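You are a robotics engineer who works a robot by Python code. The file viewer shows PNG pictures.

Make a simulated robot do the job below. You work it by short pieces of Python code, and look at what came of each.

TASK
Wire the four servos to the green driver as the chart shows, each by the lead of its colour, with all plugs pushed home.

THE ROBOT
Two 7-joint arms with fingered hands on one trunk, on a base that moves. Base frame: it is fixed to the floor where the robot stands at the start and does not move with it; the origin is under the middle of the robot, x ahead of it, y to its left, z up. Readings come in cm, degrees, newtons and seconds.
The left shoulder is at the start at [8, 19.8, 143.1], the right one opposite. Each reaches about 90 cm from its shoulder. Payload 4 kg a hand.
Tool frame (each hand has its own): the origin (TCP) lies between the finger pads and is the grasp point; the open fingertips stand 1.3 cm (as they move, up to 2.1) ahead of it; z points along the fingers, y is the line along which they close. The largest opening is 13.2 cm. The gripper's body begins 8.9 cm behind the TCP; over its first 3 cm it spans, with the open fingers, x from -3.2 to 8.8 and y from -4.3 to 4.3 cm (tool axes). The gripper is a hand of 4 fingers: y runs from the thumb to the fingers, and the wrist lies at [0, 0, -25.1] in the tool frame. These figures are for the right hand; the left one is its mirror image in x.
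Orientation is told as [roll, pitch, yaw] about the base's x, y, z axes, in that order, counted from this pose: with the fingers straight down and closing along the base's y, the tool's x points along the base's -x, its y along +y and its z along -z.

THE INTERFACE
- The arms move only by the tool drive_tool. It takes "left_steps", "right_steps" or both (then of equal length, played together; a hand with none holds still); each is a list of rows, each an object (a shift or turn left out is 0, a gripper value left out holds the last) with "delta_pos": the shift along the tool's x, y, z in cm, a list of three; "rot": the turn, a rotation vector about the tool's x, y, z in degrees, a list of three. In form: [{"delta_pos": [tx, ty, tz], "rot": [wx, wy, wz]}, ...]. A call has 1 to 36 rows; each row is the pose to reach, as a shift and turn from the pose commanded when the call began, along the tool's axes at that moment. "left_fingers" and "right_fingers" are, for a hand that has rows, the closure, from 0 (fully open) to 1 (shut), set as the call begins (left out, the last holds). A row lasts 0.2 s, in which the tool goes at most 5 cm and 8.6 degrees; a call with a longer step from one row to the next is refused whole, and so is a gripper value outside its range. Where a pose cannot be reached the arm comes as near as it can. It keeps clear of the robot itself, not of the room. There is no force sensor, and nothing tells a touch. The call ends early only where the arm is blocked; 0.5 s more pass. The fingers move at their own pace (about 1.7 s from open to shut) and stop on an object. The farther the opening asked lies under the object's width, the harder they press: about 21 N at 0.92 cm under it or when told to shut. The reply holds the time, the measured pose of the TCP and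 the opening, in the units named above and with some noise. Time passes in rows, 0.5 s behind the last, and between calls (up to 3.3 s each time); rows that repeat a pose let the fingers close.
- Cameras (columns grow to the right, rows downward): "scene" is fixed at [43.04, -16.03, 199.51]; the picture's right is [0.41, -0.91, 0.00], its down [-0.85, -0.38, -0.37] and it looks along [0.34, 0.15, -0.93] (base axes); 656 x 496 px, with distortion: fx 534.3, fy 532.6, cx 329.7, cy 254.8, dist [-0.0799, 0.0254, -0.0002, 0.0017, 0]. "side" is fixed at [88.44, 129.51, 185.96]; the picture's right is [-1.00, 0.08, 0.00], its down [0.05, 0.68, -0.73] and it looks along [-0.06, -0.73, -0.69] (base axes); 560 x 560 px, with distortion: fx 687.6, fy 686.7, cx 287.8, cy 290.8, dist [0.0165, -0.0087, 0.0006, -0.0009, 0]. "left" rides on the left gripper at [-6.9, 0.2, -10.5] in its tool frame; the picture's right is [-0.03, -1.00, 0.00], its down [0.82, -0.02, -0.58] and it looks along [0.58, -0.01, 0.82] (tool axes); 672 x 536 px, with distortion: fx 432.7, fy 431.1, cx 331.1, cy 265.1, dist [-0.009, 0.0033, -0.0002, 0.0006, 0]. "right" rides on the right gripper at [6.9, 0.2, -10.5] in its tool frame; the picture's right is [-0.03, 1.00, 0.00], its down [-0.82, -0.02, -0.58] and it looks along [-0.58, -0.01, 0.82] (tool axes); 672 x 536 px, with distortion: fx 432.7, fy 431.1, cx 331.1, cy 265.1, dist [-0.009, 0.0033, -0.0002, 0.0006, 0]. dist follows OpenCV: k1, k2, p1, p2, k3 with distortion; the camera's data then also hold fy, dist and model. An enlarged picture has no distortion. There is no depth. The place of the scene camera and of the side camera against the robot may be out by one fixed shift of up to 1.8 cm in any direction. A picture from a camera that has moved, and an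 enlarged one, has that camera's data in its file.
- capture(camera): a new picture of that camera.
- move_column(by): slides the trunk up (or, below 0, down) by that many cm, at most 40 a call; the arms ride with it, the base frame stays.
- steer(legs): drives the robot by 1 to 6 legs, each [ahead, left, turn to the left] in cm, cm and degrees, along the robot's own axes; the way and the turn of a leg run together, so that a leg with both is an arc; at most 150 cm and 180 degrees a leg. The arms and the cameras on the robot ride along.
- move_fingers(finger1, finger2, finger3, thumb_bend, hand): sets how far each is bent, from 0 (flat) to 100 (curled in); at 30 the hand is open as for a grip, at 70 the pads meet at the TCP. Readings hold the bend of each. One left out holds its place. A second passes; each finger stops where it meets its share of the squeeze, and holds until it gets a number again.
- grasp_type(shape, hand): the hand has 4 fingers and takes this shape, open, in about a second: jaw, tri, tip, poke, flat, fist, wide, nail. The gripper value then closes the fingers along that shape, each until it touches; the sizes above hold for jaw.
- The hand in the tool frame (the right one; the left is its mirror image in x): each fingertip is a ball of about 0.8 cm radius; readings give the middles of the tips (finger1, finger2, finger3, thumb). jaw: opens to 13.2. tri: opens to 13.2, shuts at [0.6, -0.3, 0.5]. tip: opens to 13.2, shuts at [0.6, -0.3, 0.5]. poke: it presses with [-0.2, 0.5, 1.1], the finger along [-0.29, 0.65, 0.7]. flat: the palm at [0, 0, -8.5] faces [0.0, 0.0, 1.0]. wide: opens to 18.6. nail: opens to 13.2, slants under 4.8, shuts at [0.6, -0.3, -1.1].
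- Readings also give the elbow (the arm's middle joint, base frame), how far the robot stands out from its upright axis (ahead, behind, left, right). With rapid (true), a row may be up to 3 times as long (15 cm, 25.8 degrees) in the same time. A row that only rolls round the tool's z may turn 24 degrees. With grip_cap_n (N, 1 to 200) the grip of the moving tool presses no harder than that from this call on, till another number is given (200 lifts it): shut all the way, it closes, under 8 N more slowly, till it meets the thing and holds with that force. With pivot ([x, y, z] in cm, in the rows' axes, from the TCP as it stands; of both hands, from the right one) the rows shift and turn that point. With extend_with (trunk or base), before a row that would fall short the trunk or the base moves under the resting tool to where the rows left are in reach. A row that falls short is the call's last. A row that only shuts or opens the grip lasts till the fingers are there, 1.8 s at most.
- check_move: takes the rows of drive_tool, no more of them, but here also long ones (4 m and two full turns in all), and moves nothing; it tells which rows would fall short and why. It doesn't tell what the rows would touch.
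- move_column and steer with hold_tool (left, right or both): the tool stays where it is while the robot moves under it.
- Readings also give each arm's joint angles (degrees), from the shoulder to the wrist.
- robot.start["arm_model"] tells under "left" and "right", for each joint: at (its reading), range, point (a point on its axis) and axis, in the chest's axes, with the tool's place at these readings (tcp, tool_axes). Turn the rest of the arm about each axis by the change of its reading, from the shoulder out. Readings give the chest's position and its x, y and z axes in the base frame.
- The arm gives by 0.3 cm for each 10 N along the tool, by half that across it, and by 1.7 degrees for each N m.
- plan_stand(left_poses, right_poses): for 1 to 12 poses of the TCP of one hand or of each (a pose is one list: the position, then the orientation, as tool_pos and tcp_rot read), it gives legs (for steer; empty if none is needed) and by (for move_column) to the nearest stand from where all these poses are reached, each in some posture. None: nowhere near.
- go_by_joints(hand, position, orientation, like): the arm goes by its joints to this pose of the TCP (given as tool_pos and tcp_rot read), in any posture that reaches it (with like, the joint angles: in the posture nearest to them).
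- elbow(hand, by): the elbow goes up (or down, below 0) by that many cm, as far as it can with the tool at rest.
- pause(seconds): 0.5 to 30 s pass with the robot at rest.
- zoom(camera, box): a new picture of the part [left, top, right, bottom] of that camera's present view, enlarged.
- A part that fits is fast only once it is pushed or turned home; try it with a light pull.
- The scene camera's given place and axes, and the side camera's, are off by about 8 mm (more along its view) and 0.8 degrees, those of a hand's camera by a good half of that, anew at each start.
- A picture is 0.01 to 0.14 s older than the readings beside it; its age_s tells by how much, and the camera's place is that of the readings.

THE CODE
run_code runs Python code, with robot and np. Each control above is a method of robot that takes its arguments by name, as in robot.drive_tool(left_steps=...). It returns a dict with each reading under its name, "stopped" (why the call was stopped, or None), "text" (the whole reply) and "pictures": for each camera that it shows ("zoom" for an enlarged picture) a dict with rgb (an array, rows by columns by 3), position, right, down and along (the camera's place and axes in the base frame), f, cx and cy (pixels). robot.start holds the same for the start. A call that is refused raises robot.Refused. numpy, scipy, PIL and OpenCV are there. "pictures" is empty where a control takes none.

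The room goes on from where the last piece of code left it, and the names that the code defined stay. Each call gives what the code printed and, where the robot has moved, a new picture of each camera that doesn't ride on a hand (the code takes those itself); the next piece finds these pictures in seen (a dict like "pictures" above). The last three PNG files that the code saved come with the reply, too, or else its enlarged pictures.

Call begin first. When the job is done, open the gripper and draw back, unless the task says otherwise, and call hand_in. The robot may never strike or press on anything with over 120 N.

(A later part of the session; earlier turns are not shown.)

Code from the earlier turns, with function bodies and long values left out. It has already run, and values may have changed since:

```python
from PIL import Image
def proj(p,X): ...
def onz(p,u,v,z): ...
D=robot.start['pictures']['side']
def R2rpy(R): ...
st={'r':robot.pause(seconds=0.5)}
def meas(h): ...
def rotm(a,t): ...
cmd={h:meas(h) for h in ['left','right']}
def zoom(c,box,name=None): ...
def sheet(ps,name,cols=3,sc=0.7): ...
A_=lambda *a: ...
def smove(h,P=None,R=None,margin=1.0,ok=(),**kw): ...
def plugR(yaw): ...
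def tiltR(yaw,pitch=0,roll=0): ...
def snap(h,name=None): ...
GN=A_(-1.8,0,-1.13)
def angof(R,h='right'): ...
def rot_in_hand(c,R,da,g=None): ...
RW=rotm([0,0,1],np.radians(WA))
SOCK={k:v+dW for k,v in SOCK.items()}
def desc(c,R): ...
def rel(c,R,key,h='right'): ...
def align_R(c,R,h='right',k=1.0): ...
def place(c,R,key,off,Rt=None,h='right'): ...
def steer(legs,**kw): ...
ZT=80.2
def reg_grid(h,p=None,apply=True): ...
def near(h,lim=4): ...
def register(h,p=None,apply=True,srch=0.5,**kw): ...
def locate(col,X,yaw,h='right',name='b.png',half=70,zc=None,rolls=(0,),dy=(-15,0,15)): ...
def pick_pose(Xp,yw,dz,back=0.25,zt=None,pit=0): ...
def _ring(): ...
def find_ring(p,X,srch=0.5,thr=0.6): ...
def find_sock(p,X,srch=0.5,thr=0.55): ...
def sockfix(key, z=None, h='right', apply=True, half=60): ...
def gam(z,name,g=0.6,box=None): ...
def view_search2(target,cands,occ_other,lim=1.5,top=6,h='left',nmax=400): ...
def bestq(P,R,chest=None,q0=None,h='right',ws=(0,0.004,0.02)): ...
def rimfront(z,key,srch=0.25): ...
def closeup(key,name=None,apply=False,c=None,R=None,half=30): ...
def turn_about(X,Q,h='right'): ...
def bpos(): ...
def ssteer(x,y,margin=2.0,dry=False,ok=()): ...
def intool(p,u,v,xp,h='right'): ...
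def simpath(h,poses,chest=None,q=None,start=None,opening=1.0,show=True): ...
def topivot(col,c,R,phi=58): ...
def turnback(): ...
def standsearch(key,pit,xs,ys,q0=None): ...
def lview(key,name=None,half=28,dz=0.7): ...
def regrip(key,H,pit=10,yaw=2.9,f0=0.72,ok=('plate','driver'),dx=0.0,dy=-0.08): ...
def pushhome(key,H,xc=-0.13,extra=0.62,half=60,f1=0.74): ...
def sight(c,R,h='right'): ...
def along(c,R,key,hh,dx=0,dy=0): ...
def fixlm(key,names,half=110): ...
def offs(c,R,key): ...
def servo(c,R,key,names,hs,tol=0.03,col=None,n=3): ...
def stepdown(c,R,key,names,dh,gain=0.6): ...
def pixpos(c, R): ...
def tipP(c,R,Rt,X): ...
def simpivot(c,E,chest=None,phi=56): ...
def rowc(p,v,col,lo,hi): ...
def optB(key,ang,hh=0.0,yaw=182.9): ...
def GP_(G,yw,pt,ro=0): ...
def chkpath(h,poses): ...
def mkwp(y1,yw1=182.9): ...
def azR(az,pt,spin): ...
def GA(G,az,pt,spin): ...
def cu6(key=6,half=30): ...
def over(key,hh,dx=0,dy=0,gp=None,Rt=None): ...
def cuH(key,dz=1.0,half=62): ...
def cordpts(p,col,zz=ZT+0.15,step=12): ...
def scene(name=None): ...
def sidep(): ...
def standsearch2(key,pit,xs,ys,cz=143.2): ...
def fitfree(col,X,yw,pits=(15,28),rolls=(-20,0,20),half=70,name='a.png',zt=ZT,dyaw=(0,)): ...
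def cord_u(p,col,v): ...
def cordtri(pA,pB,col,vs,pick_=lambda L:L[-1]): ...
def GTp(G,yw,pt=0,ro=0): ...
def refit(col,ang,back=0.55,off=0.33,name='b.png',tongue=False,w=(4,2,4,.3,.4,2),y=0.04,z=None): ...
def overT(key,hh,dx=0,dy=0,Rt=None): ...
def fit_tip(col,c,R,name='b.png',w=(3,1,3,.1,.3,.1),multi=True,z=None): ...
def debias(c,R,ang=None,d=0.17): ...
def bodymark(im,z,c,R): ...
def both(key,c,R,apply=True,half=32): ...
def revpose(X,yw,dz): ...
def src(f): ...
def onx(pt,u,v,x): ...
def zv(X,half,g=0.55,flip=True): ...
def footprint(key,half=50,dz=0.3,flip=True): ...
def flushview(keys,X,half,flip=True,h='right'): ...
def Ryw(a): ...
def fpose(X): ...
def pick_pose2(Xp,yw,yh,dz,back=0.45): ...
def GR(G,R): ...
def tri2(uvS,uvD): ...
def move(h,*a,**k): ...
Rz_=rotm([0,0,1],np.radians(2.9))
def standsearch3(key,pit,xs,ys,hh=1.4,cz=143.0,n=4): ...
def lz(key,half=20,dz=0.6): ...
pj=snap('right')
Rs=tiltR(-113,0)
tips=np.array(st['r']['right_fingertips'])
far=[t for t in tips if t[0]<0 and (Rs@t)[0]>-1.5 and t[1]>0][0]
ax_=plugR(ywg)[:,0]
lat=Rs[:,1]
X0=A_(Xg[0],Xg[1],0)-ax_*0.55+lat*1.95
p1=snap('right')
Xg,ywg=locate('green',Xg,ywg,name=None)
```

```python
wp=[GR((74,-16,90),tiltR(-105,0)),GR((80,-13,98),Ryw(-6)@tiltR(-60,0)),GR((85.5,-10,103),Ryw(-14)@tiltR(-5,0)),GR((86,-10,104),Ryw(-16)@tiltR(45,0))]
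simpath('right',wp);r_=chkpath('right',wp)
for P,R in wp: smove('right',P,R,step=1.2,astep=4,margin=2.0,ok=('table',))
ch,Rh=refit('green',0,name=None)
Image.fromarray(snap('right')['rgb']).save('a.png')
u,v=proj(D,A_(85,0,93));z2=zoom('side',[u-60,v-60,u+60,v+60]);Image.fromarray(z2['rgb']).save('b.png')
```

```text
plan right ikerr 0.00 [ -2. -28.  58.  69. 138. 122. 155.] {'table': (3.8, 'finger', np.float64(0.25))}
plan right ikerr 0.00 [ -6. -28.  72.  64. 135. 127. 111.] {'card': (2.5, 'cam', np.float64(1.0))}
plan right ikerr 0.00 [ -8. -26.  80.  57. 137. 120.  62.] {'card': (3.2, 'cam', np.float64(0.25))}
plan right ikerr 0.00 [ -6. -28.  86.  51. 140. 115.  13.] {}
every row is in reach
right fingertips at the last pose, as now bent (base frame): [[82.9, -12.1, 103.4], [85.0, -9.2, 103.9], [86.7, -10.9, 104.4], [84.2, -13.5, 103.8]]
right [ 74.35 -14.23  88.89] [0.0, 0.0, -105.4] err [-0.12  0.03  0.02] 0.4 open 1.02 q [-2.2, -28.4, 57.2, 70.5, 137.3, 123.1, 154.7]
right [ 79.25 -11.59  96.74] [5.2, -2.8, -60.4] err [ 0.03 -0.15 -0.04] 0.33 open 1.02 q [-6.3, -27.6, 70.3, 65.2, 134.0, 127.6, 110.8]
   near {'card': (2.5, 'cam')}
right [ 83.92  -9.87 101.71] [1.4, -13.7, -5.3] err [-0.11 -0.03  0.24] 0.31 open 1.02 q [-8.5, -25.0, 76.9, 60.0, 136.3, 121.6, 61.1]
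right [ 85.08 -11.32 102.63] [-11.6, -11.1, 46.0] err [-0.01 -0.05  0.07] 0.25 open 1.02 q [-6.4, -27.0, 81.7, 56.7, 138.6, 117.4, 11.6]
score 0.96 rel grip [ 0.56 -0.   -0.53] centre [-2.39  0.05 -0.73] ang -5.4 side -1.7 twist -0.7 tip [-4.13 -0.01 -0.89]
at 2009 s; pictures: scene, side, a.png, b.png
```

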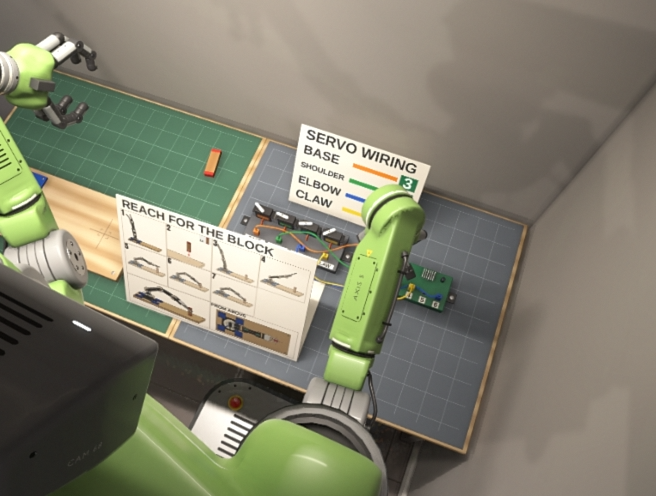

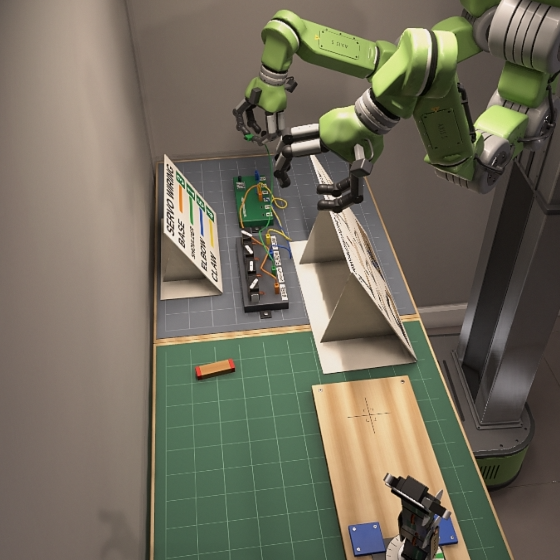

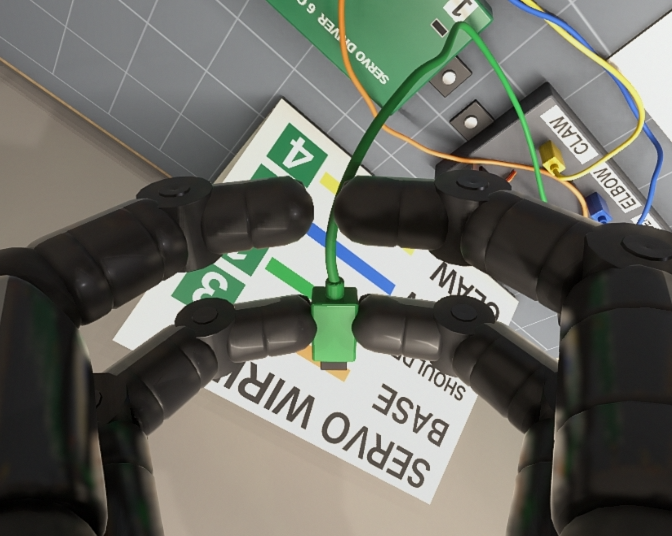

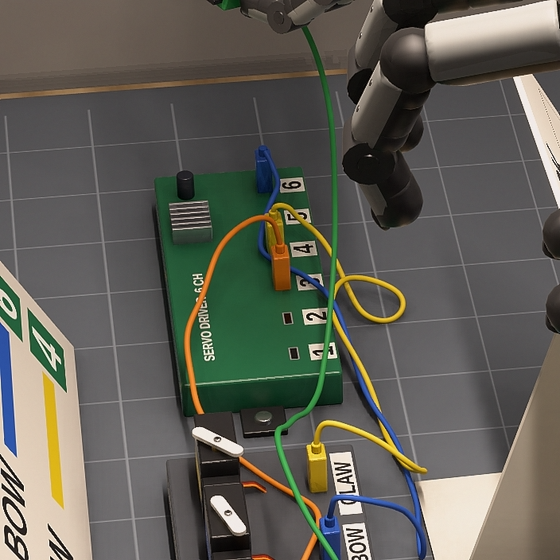

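```python
for P,R in [GR((86,-10,103.5),Ryw(-18)@tiltR(90,0)),GR((85.5,-9.5,101),Ryw(-22)@tiltR(125,0))]:
    smove('right',P,R,step=1.2,astep=4,margin=2.0)
b=bpos();ssteer(29.5,-2,dry=True)
d_=rotm([0,0,1],-np.radians(b[2]))@A_(29.5-b[0],-2-b[1],0)
steer([[float(d_[0]),float(d_[1]),float(-b[2])]],hold_tool='right')
print(st['r']['right_joint angles'],st['r']['trunk travel left (down, up)'],near('right',8),near('left',8))
print(register('right',srch=0.9,tr=0.5,rot=0.3))
wp=[GR((85,-9,97.5),Rz_@Ryw(-35)@tiltR(148,0)),GR((84.5,-9.3,94),Rz_@Ryw(-56)@tiltR(170,0)),GP_((83.5,-9.5,91.5),182.9,72)]
simpath('right',wp)
for P,R in wp: smove('right',P,R,step=1.0,astep=3,margin=2.0,ok=('driver','table'))
print(register('right',srch=0.9))
Image.fromarray(snap('right')['rgb']).save('a.png')
ch,Rh=refit('green',-4)
u,v=proj(D,A_(86,-2,87));z2=zoom('side',[u-50,v-50,u+50,v+50]);Image.fromarray(z2['rgb']).save('c.png')
```

```text
right [ 86.28 -12.   102.57] [-17.9, -0.1, 89.8] err [-0.07 -0.2   0.14] 0.24 open 1.02 q [-5.4, -27.2, 84.2, 52.4, 142.2, 111.5, -31.2]
right [ 86.87 -11.11 100.41] [-18.3, 12.3, 122.6] err [-0.01 -0.14  0.07] 0.41 open 1.02 q [-6.9, -30.8, 83.0, 53.6, 146.2, 101.0, -59.4]
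{}
base [29.59, -1.59, 0.3] L [77.13, 39.68, 127.23] R [86.85, -11.0, 100.45] [-18.3, 12.2, 123.0] chest [30.01, -1.5, 140.89]
[-14.4, -20.3, 78.3, 47.3, 143.3, 101.1, -52.1] [-81.8, 2.2] {} {}
reg ['txt2'] shift [ 0.15 -0.11  0.01  0.    0.    0.  ] res 0.0
[ 0.15 -0.11  0.01  0.    0.    0.  ]
plan right ikerr 0.00 [-17. -30.  73.  56. 149.  77. -64.] {}
plan right ikerr 0.00 [-21. -38.  61.  65. 143.  42. -59.] {}
plan right ikerr 0.00 [-24. -30.  35.  75. 105.  25. -22.] {}
right [86.54 -9.74 97.55] [-20.3, 29.1, 145.3] err [-0.4   0.12  0.1 ] 0.3 open 1.02 q [-17.6, -31.3, 73.5, 57.7, 148.4, 78.0, -63.7]
right [85.99 -9.32 94.89] [-14.4, 54.7, 165.6] err [-0.45  0.19  0.05] 0.18 open 1.02 q [-21.5, -39.0, 61.0, 66.3, 142.7, 42.5, -58.7]
right [84.64 -9.25 92.93] [0.7, 72.1, -176.5] err [-0.49  0.17  0.07] 0.25 open 1.02 q [-25.2, -31.4, 35.8, 74.6, 103.5, 26.4, -21.4]
reg [1, 2, 'L1', 'L2', 'L3'] shift [-0.05  0.12  0.08  0.   -0.    0.01] res 0.3
[-0.05  0.12  0.08  0.   -0.    0.01]
score 0.91 rel grip [ 0.57  0.01 -0.57] centre [-2.41  0.05 -0.7 ] ang -6.4 side -1.8 twist 0.5 tip [-4.15 -0.   -0.89]
at 2026 s; pictures: scene, side, a.png, b.png, c.png
```

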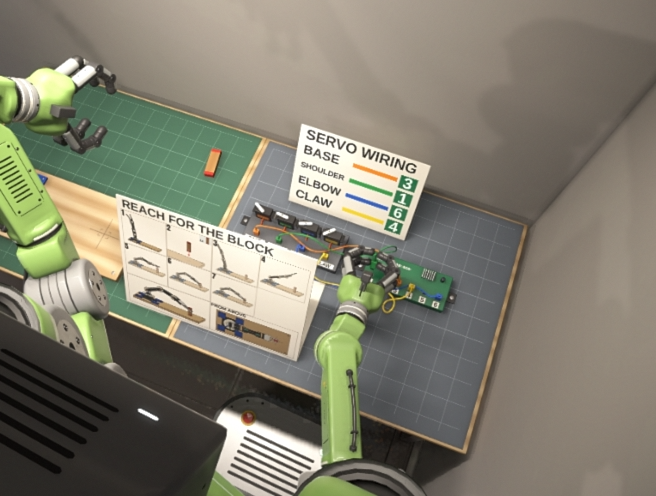

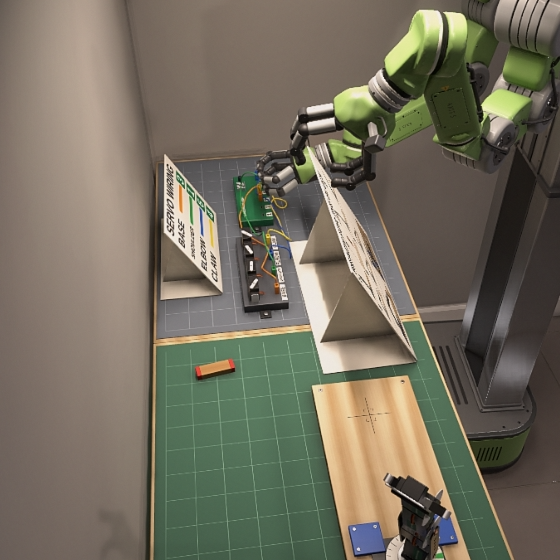

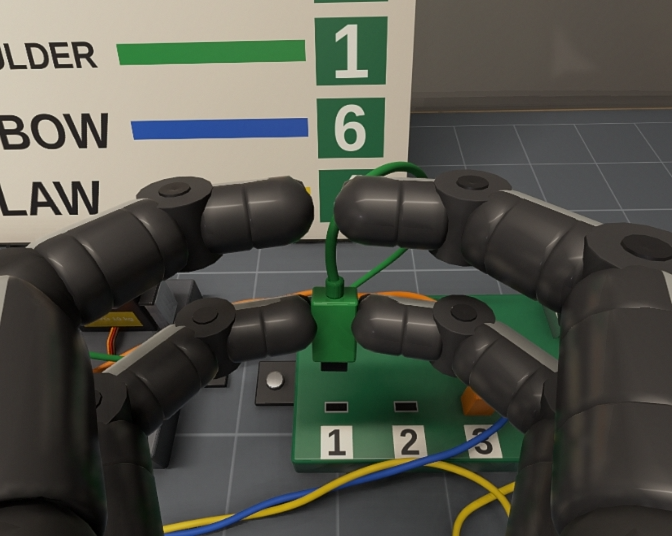

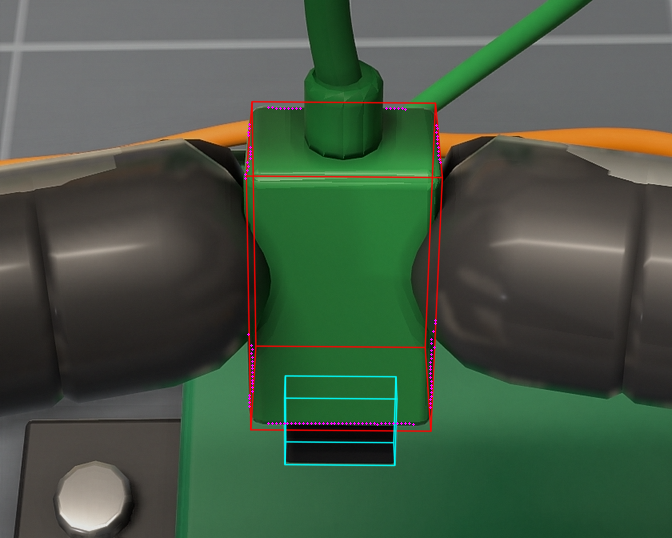

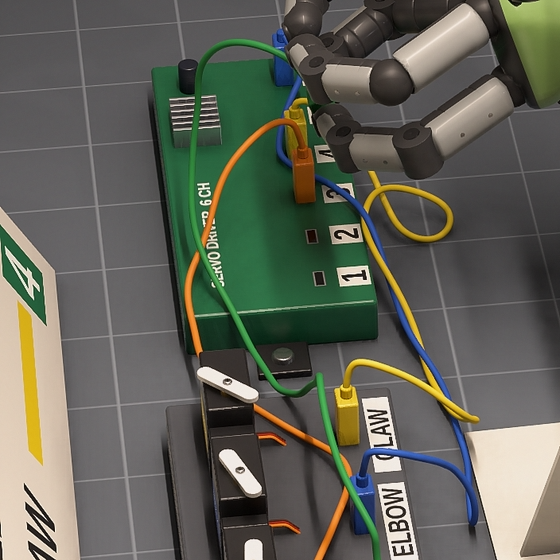

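```python
ch,Rh=rot_in_hand(ch,Rh,0.7);ch=ch+A_(0.05,0,-0.05);desc(ch,Rh)
Ra=align_R(ch,Rh);lean=90-angof(Rh)-86.5;Rt=rotm(RW[:,1],np.radians(lean))@Ra;print(R2rpy(Rt),'finger dir',Rt[:,2],np.degrees(np.arccos(-Rt[2,2])))
smove('right',*place(ch,Rh,1,(-1.5,0,3.0),Rt),step=0.8,astep=2.5,ok=('driver','table'),hold=1)
smove('right',*along(ch,Rh,1,0.9),step=0.5,ok=('driver','table'),hold=3)
print(register('right'));rel(ch,Rh,1);print(offs(ch,Rh,1))
ims=[cu6(1,30)]
for dh in (0.35,0.3):
    stepdown(ch,Rh,1,['L1','L2'],dh);ims.append(cu6(1,30))
sheet(ims,'a.png',3,0.6);Image.fromarray(ims[-1]).save('c.png');print(near('right',4))
```

```text
centre [-2.36  0.05 -0.74] ang -5.7 side -1.8 twist 0.5 tip [-4.1  -0.   -0.91]
[  27.71   86.04 -149.66] finger dir [ 1.    0.04 -0.06] 86.49739576789308
right [83.61 -9.16 89.45] [31.3, 86.2, -146.1] err [-0.1   0.03  0.03] 0.29 open 1.02 q [-28.3, -12.6, 3.7, 73.2, 42.1, 39.0, 32.5]
right [84.28 -9.11 87.3 ] [31.7, 86.2, -145.8] err [-0.23  0.03 -0.02] 0.33 open 1.02 q [-27.5, -7.7, 0.9, 66.9, 35.8, 41.6, 38.2]
   near {'driver': (2.4, 'finger'), 'table': (2.5, 'box')}
reg [1, 2, 'L1', 'L2', 'txt'] shift [-0.03  0.03  0.03 -0.   -0.15 -0.11] res 1.5
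[-0.03  0.03  0.03 -0.   -0.15 -0.11]
tip-socket [-0.725, 0.042, 0.923] lean x -9.0 y 0.0 yaw -0.1
(array([-0.01,  0.03,  0.  ]), np.float64(0.9228130500471252))
h 0.57 off 0.008 0.004 meas err [-0.23 -0.08 -0.14]
h 0.27 off 0.030 -0.059 meas err [-0.22 -0.04 -0.04]
{'plate': (3.0, 'finger'), 'driver': (1.7, 'finger'), 'table': (1.9, 'box')}
at 2032 s; pictures: scene, side, a.png, c.png
```

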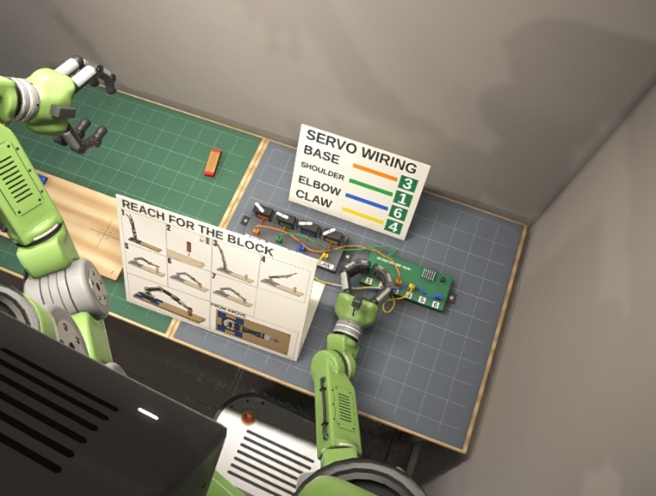

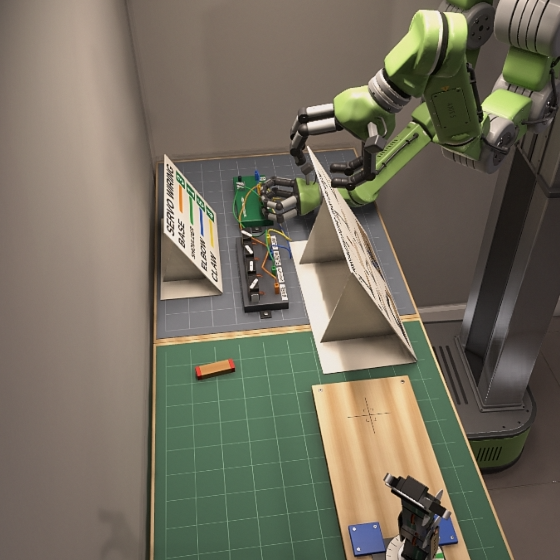

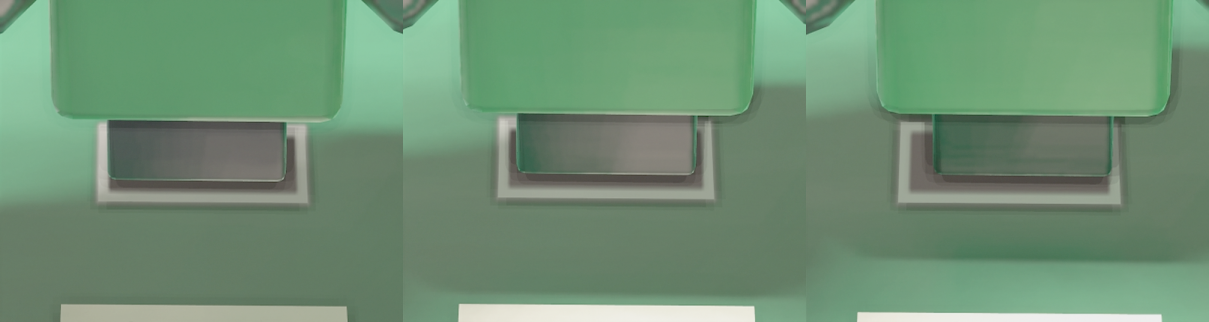

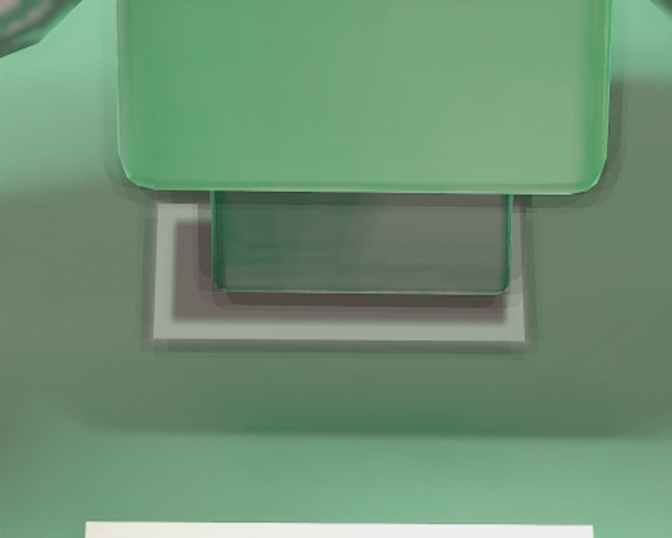

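```python
d=sight(ch,Rh);ims=[]
for dh,dx,dy in ((0.15,-0.04,0.05),(0.11,-0.01,0)):
    move('right',cmd['right'][0]+RW@(d*dh+A_(dx,dy,0)),step=0.1,hold=2,quiet=True);ims.append(cu6(1,30))
sheet(ims,'a.png',2,0.9)
```

```text
at 2035 s; pictures: scene, side, a.png
```

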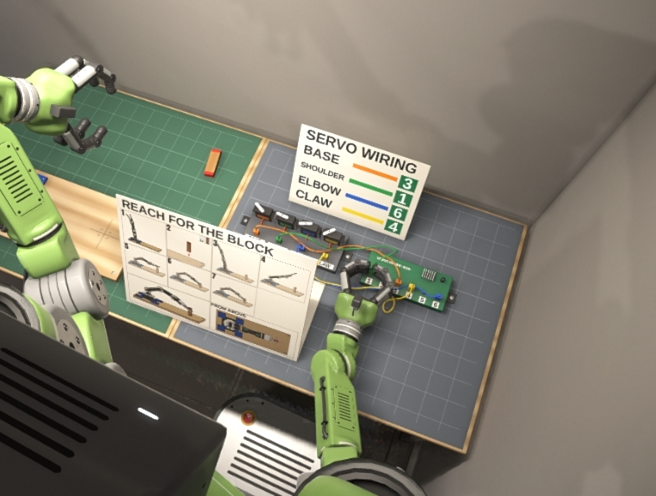

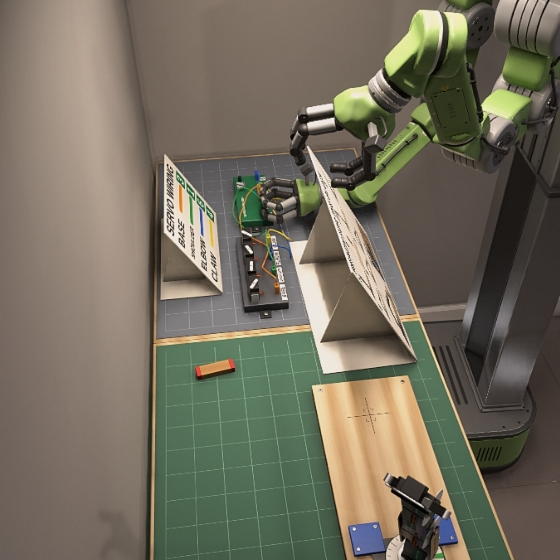

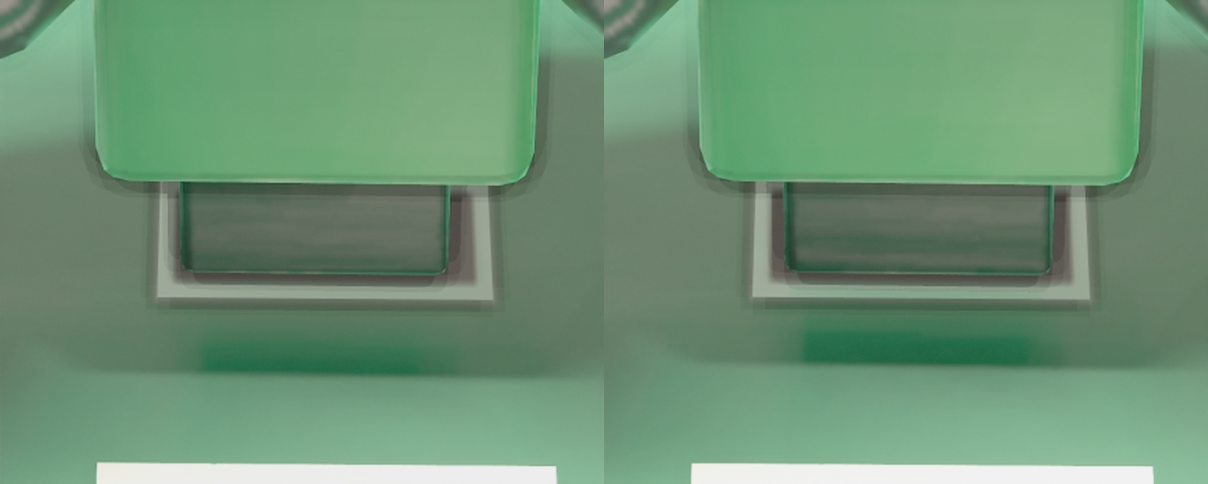

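```python
ims=[]
for dh,dx,dy in ((0.09,0.0,0.0),(0.08,0.0,0)):
    move('right',cmd['right'][0]+RW@(d*dh+A_(dx,dy,0)),step=0.1,hold=2,quiet=True);ims.append(cu6(1,30))
sheet(ims,'a.png',2,0.9)
```

```text
at 2036 s; pictures: scene, side, a.png
```

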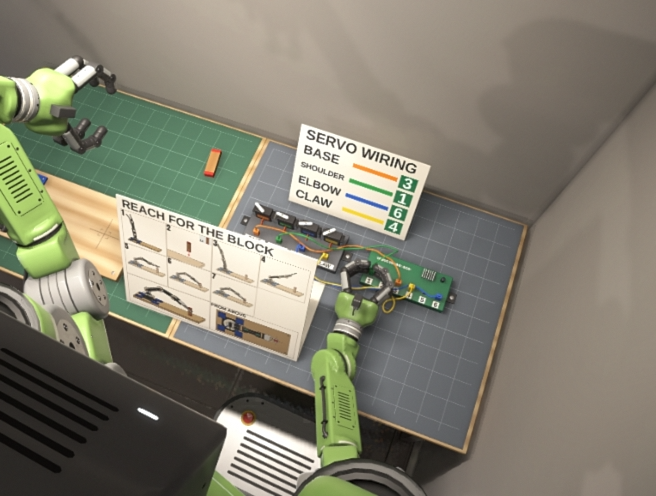

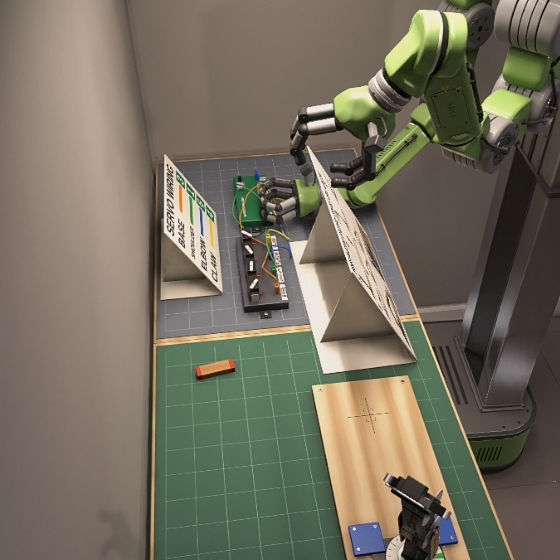

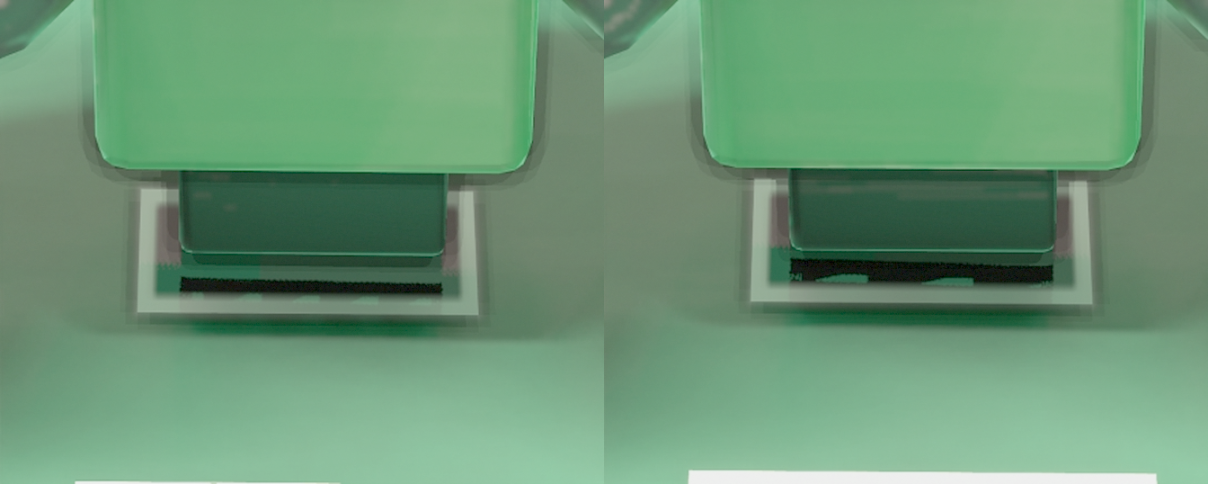

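```python
ims=[]
for dx,dz in ((-0.06,0.03),(-0.03,0.12)):
    move('right',cmd['right'][0]+RW@A_(dx,0,-dz),step=0.1,hold=2,quiet=True);ims.append(cu6(1,30))
sheet(ims,'a.png',2,0.9)
```

```text
at 2038 s; pictures: scene, side, a.png
```

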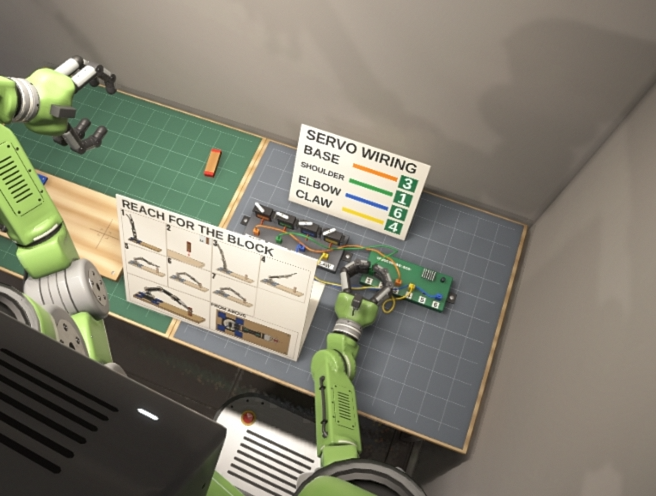

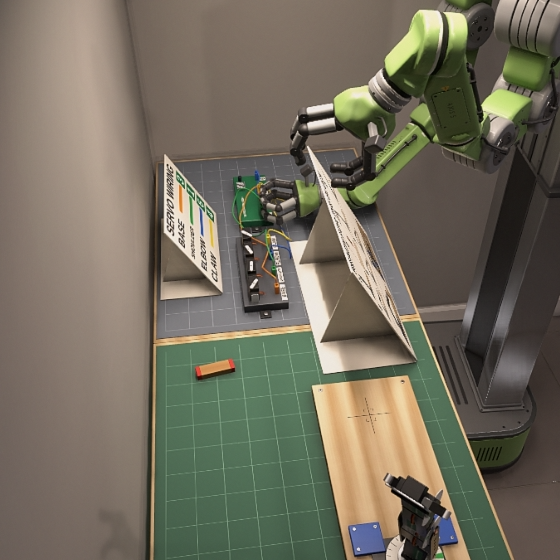

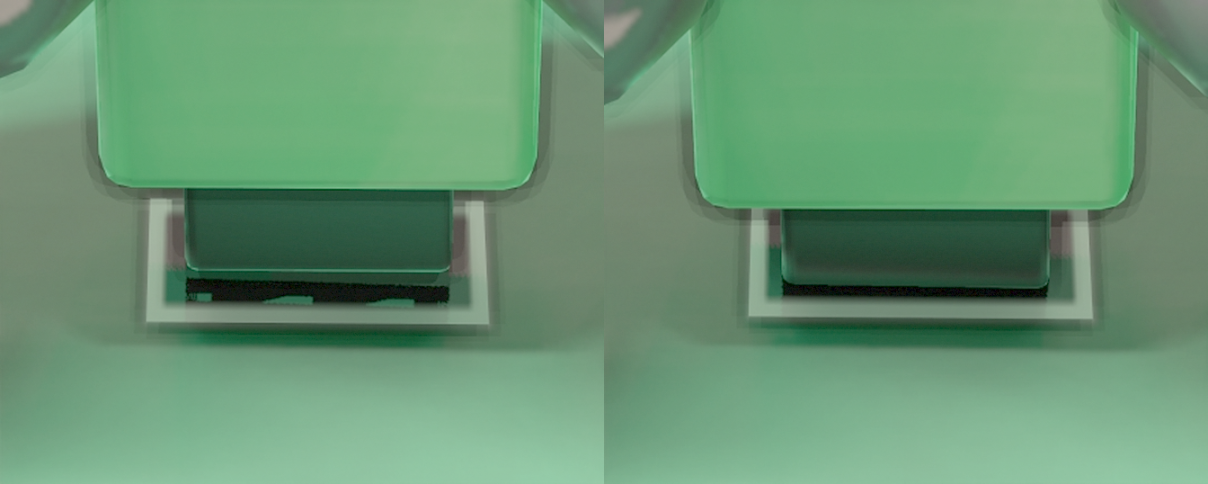

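```python
ims=[];Pm=cmd['right'][0].copy()
move('right',Pm+RW@A_(-0.025,0,-0.14),step=0.08,hold=1,quiet=True)
move('right',f=0.97,cap=16,hold=3,quiet=True);ims.append(cu6(1,30))
for dx,dz in ((-0.13,0.36),(-0.28,0.56)):
    move('right',Pm+RW@A_(dx,0,-dz),step=0.08,hold=1,quiet=True);ims.append(cu6(1,30))
ims.append(cuH(1,1.2,70))
sheet(ims,'a.png',2,0.85);print(st['r']['right_fingertips'],meas('right')[0]-cmd['right'][0])
```

```text
[[1.79, 0.49, -1.29], [-1.83, 1.35, -0.97], [-1.76, -1.2, -0.97], [1.82, -0.94, -1.16]] [-0.23  0.12  0.28]
at 2043 s; pictures: scene, side, a.png
```

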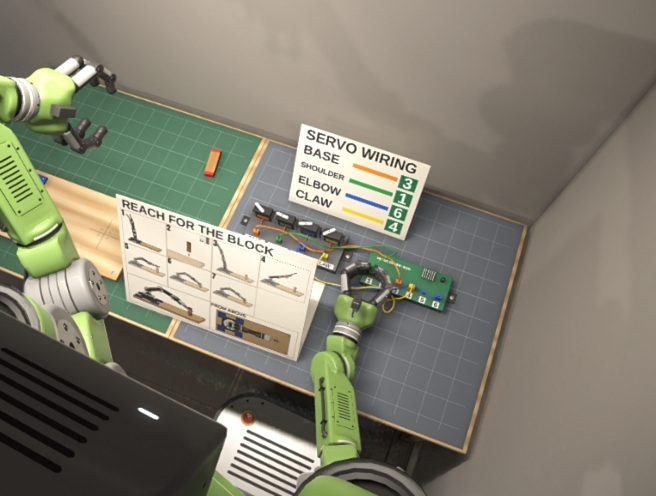

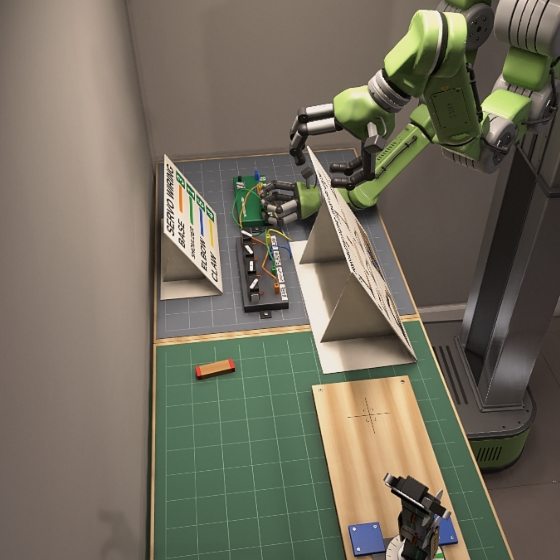

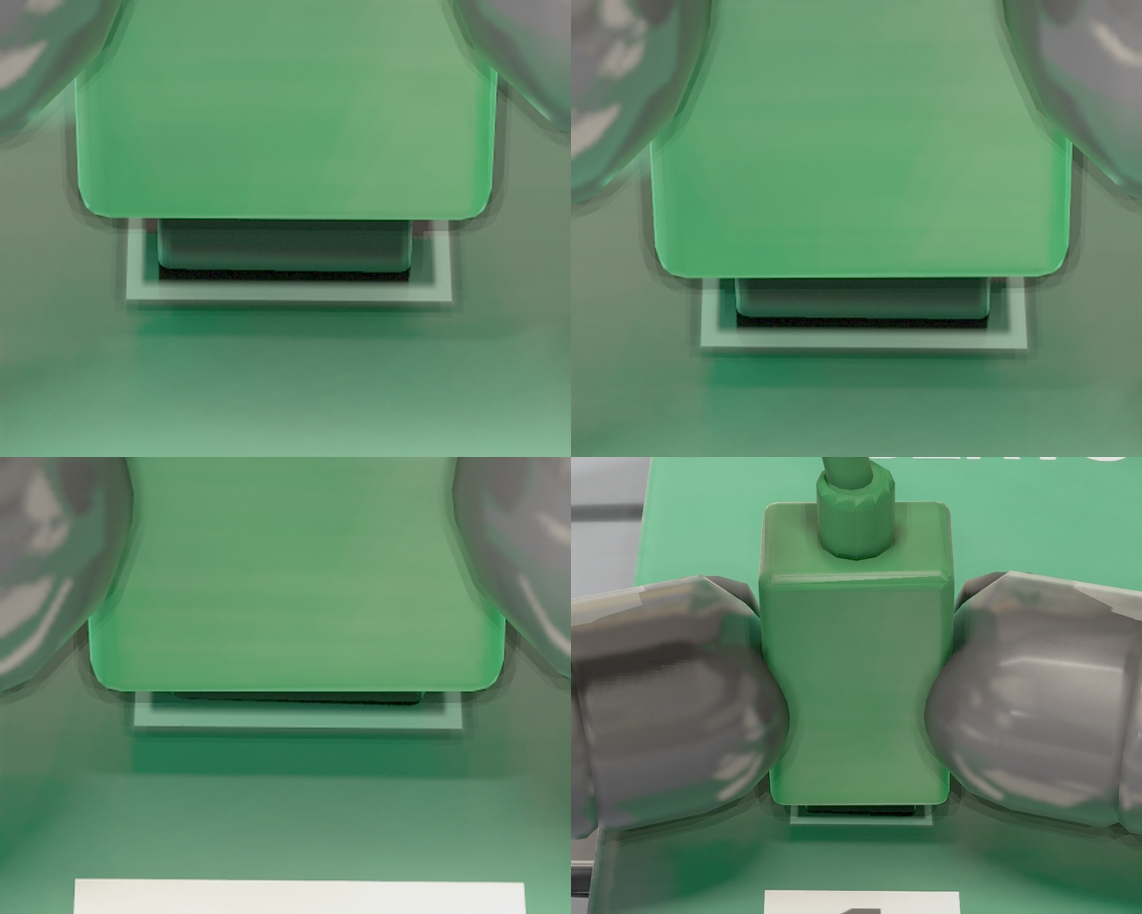

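```python
ims=[]
for dx,dz in ((-0.24,0.72),(-0.22,0.86)):
    move('right',Pm+RW@A_(dx,0,-dz),step=0.08,hold=1,quiet=True);ims.append(cu6(1,30));ims.append(cuH(1,1.2,70))
sheet(ims,'a.png',2,0.85);print(st['r']['right_fingertips'],meas('right')[0]-cmd['right'][0],near('right',3))
```

```text
[[1.78, 0.92, -1.13], [-1.8, 1.21, -1.07], [-1.76, -1.2, -0.97], [1.77, -1.05, -1.11]] [-0.2   0.09  0.26] {'plate': (2.3, 'finger'), 'driver': (0.5, 'finger'), 'table': (0.6, 'box')}
at 2045 s; pictures: scene, side, a.png
```

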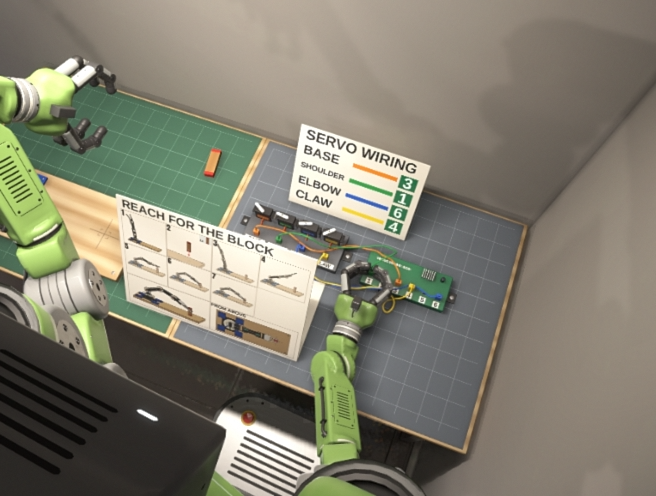

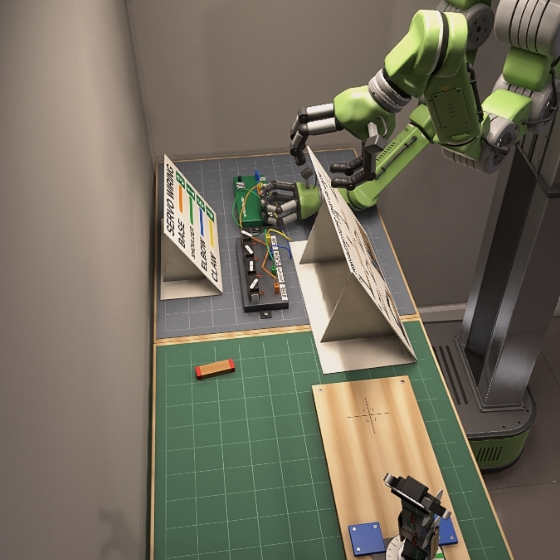

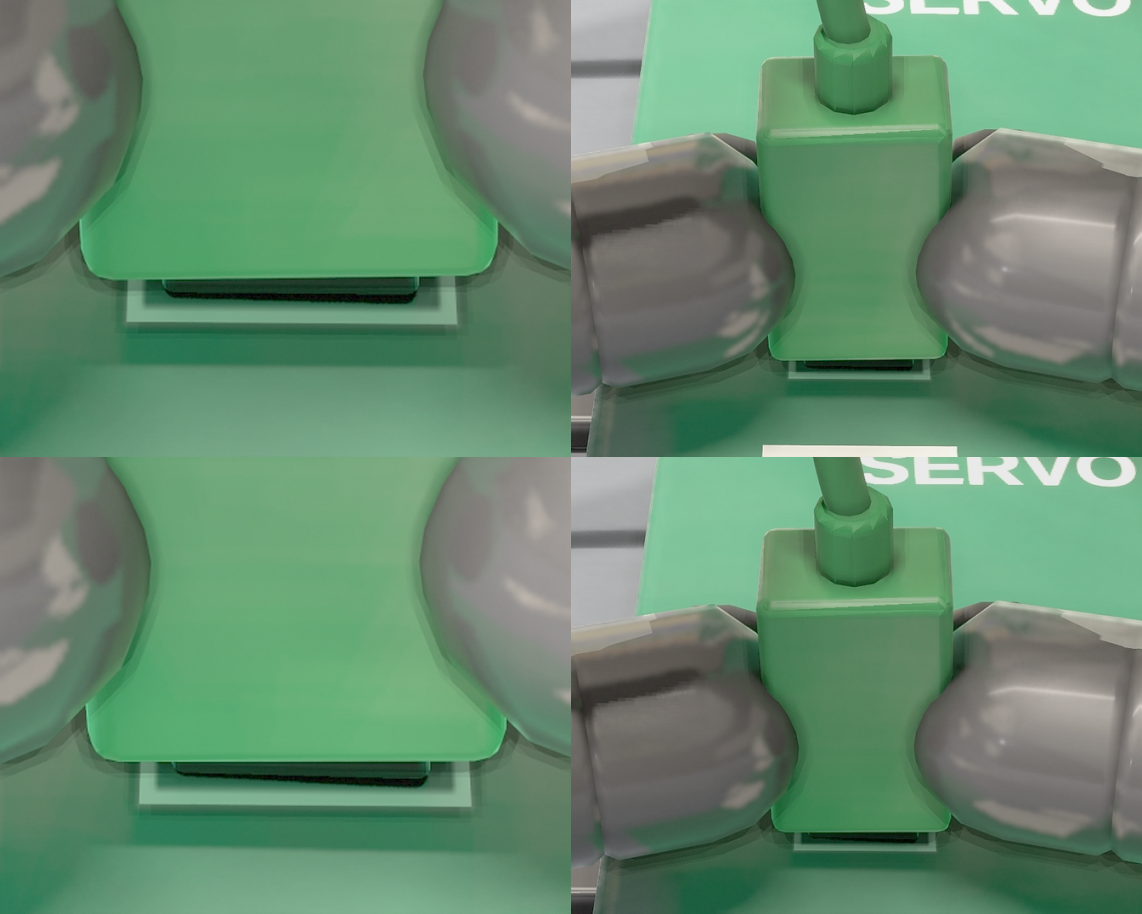

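```python
move('right',Pm+RW@A_(-0.26,0,-0.62),step=0.1,hold=1,quiet=True)
move('right',f=0.87,cap=200,hold=6,quiet=True)
print(st['r']['right_fingertips'])
sheet([cu6(1,30),cuH(1,1.2,70)],'a.png',2,0.85);Image.fromarray(snap('right')['rgb']).save('b.png')
u,v=proj(D,SOCK[1]+[0,0,1.5]);z2=zoom('side',[u-20,v-20,u+20,v+20]);Image.fromarray(z2['rgb']).save('c.png')
```

```text
[[1.84, 1.61, -1.06], [-1.83, 1.57, -1.16], [-1.85, -1.66, -1.03], [1.78, -1.59, -1.05]]
at 2048 s; pictures: scene, side, a.png, b.png, c.png
```

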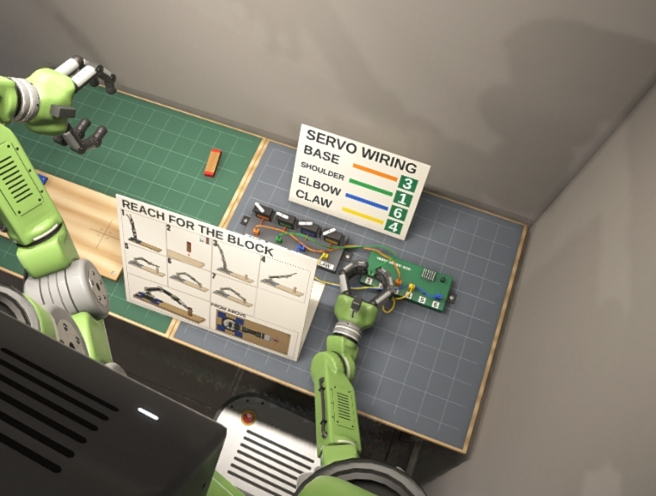

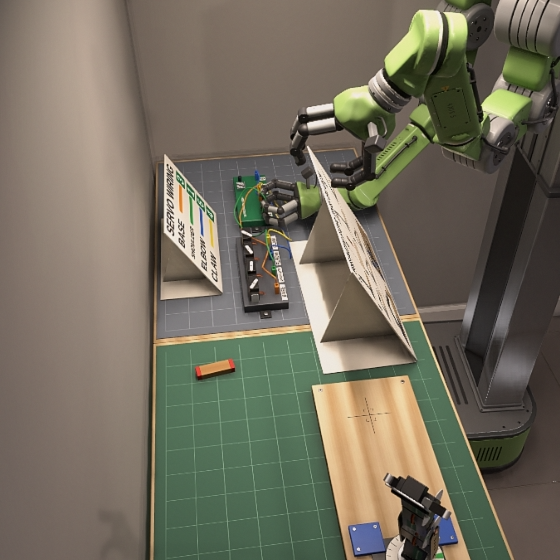

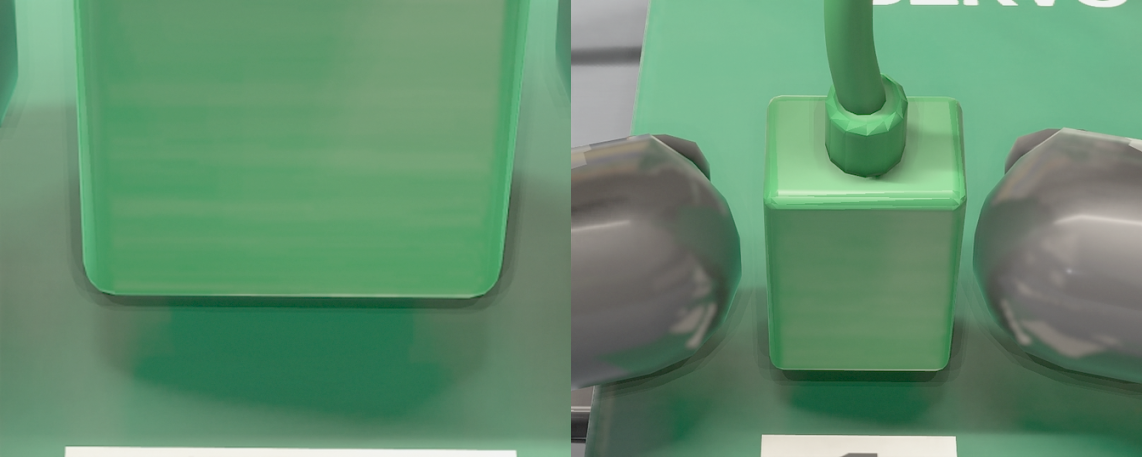

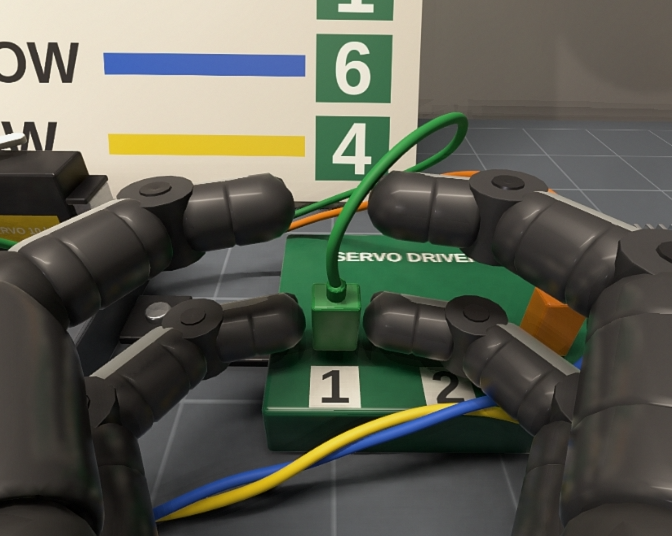

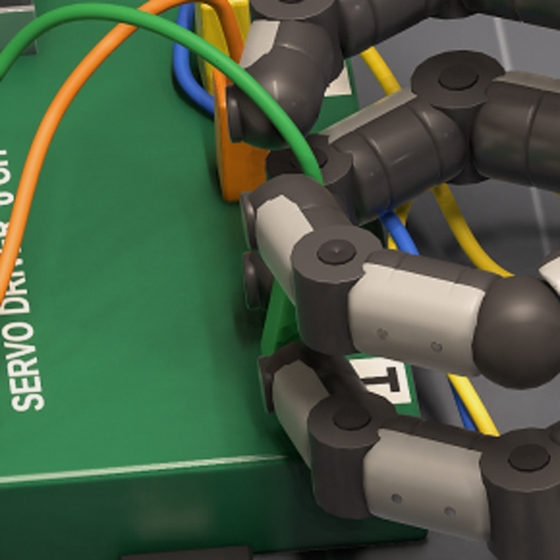

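```python
print(register('right'))
print('finger now',RW.T@(cmd['right'][0]+cmd['right'][1]@GN-SOCK[1]))
Rt=tiltR(182.9,85)
move('right',*over(1,2.0,-0.33,-0.02,Rt=Rt),step=0.15,astep=1,hold=2,quiet=True)
ims=[cuH(1,1.2,70)]
move('right',f=0.985,cap=20,hold=5,quiet=True);print(st['r']['right_fingertips']);ims.append(cuH(1,1.2,70))
move('right',*over(1,1.85,-0.12,-0.01),step=0.06,hold=2,quiet=True);ims.append(cuH(1,1.2,70));ims.append(cu6(1,30))
sheet(ims,'a.png',2,0.85)
```

```text
reg ['L1', 'txt'] shift [-0.1   0.    0.15 -0.01 -0.04  0.  ] res 0.2
[-0.1   0.    0.15 -0.01 -0.04  0.  ]
finger now [-0.43  0.07  1.53]
[[1.79, 0.38, -1.22], [-1.8, 1.11, -1.17], [-1.8, -1.09, -1.27], [1.81, -0.56, -1.25]]
at 2054 s; pictures: scene, side, a.png
```

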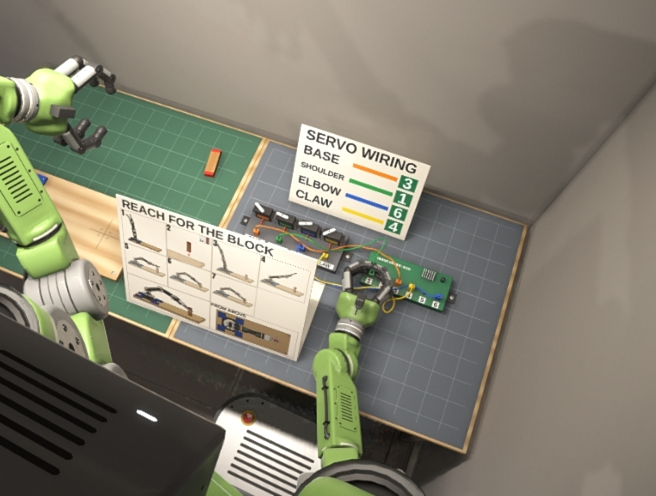

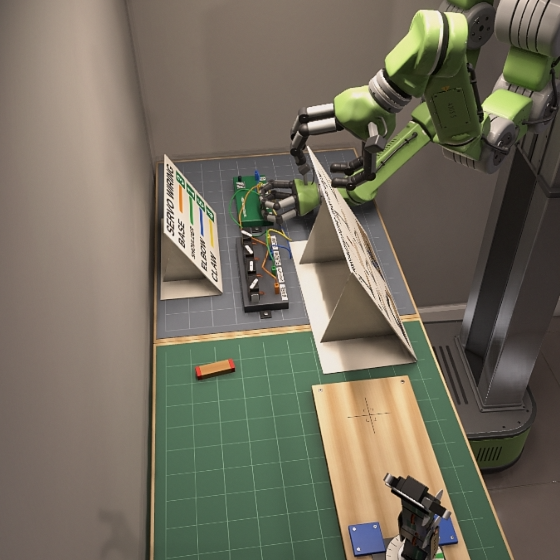

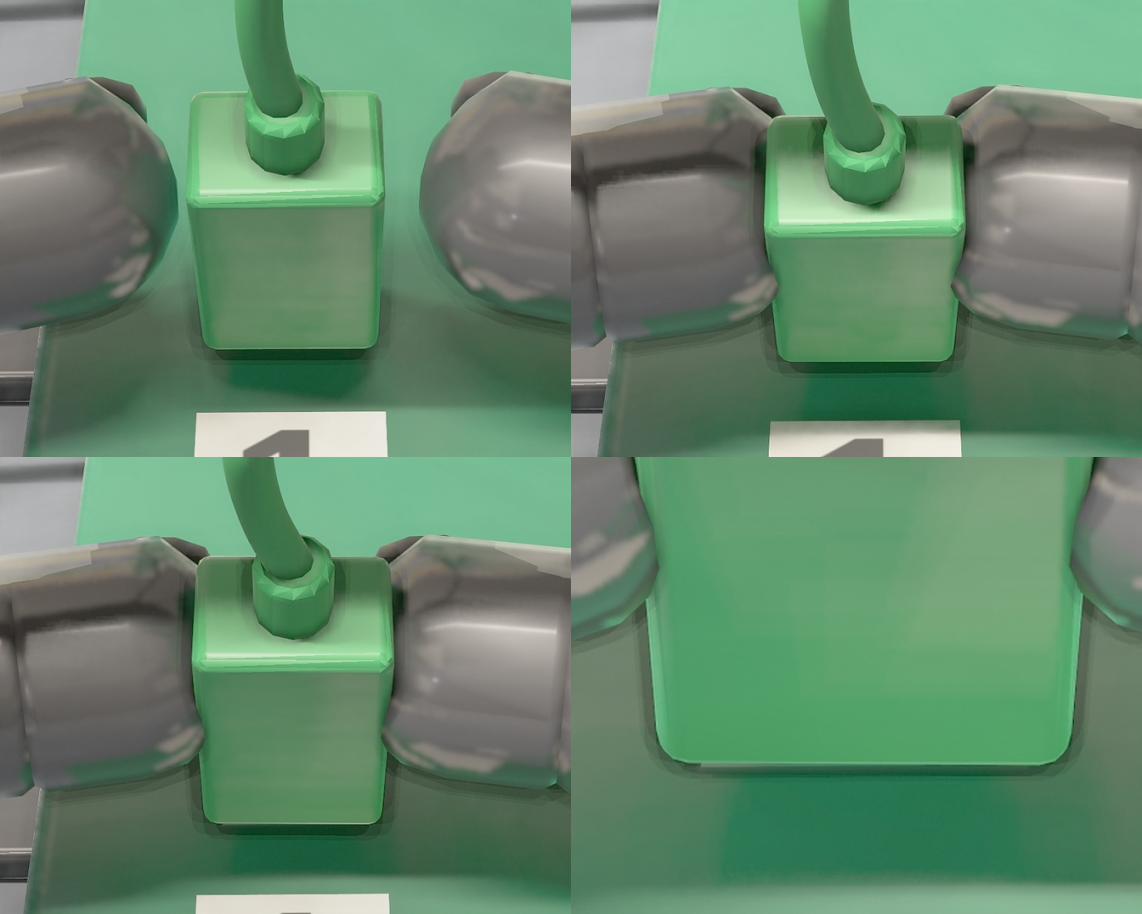

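```python
ims=[]
for dx,hh in ((0.1,1.75),(0.16,1.45)):
    move('right',*over(1,hh,dx,-0.01),step=0.06,hold=2,quiet=True);ims.append(cuH(1,1.0,70));ims.append(cu6(1,30));print(meas('right')[0]-cmd['right'][0])
sheet(ims,'a.png',2,0.85)
```

```text
[-0.23  0.03  0.16]
[-0.11  0.02  0.03]
at 2057 s; pictures: scene, side, a.png
```

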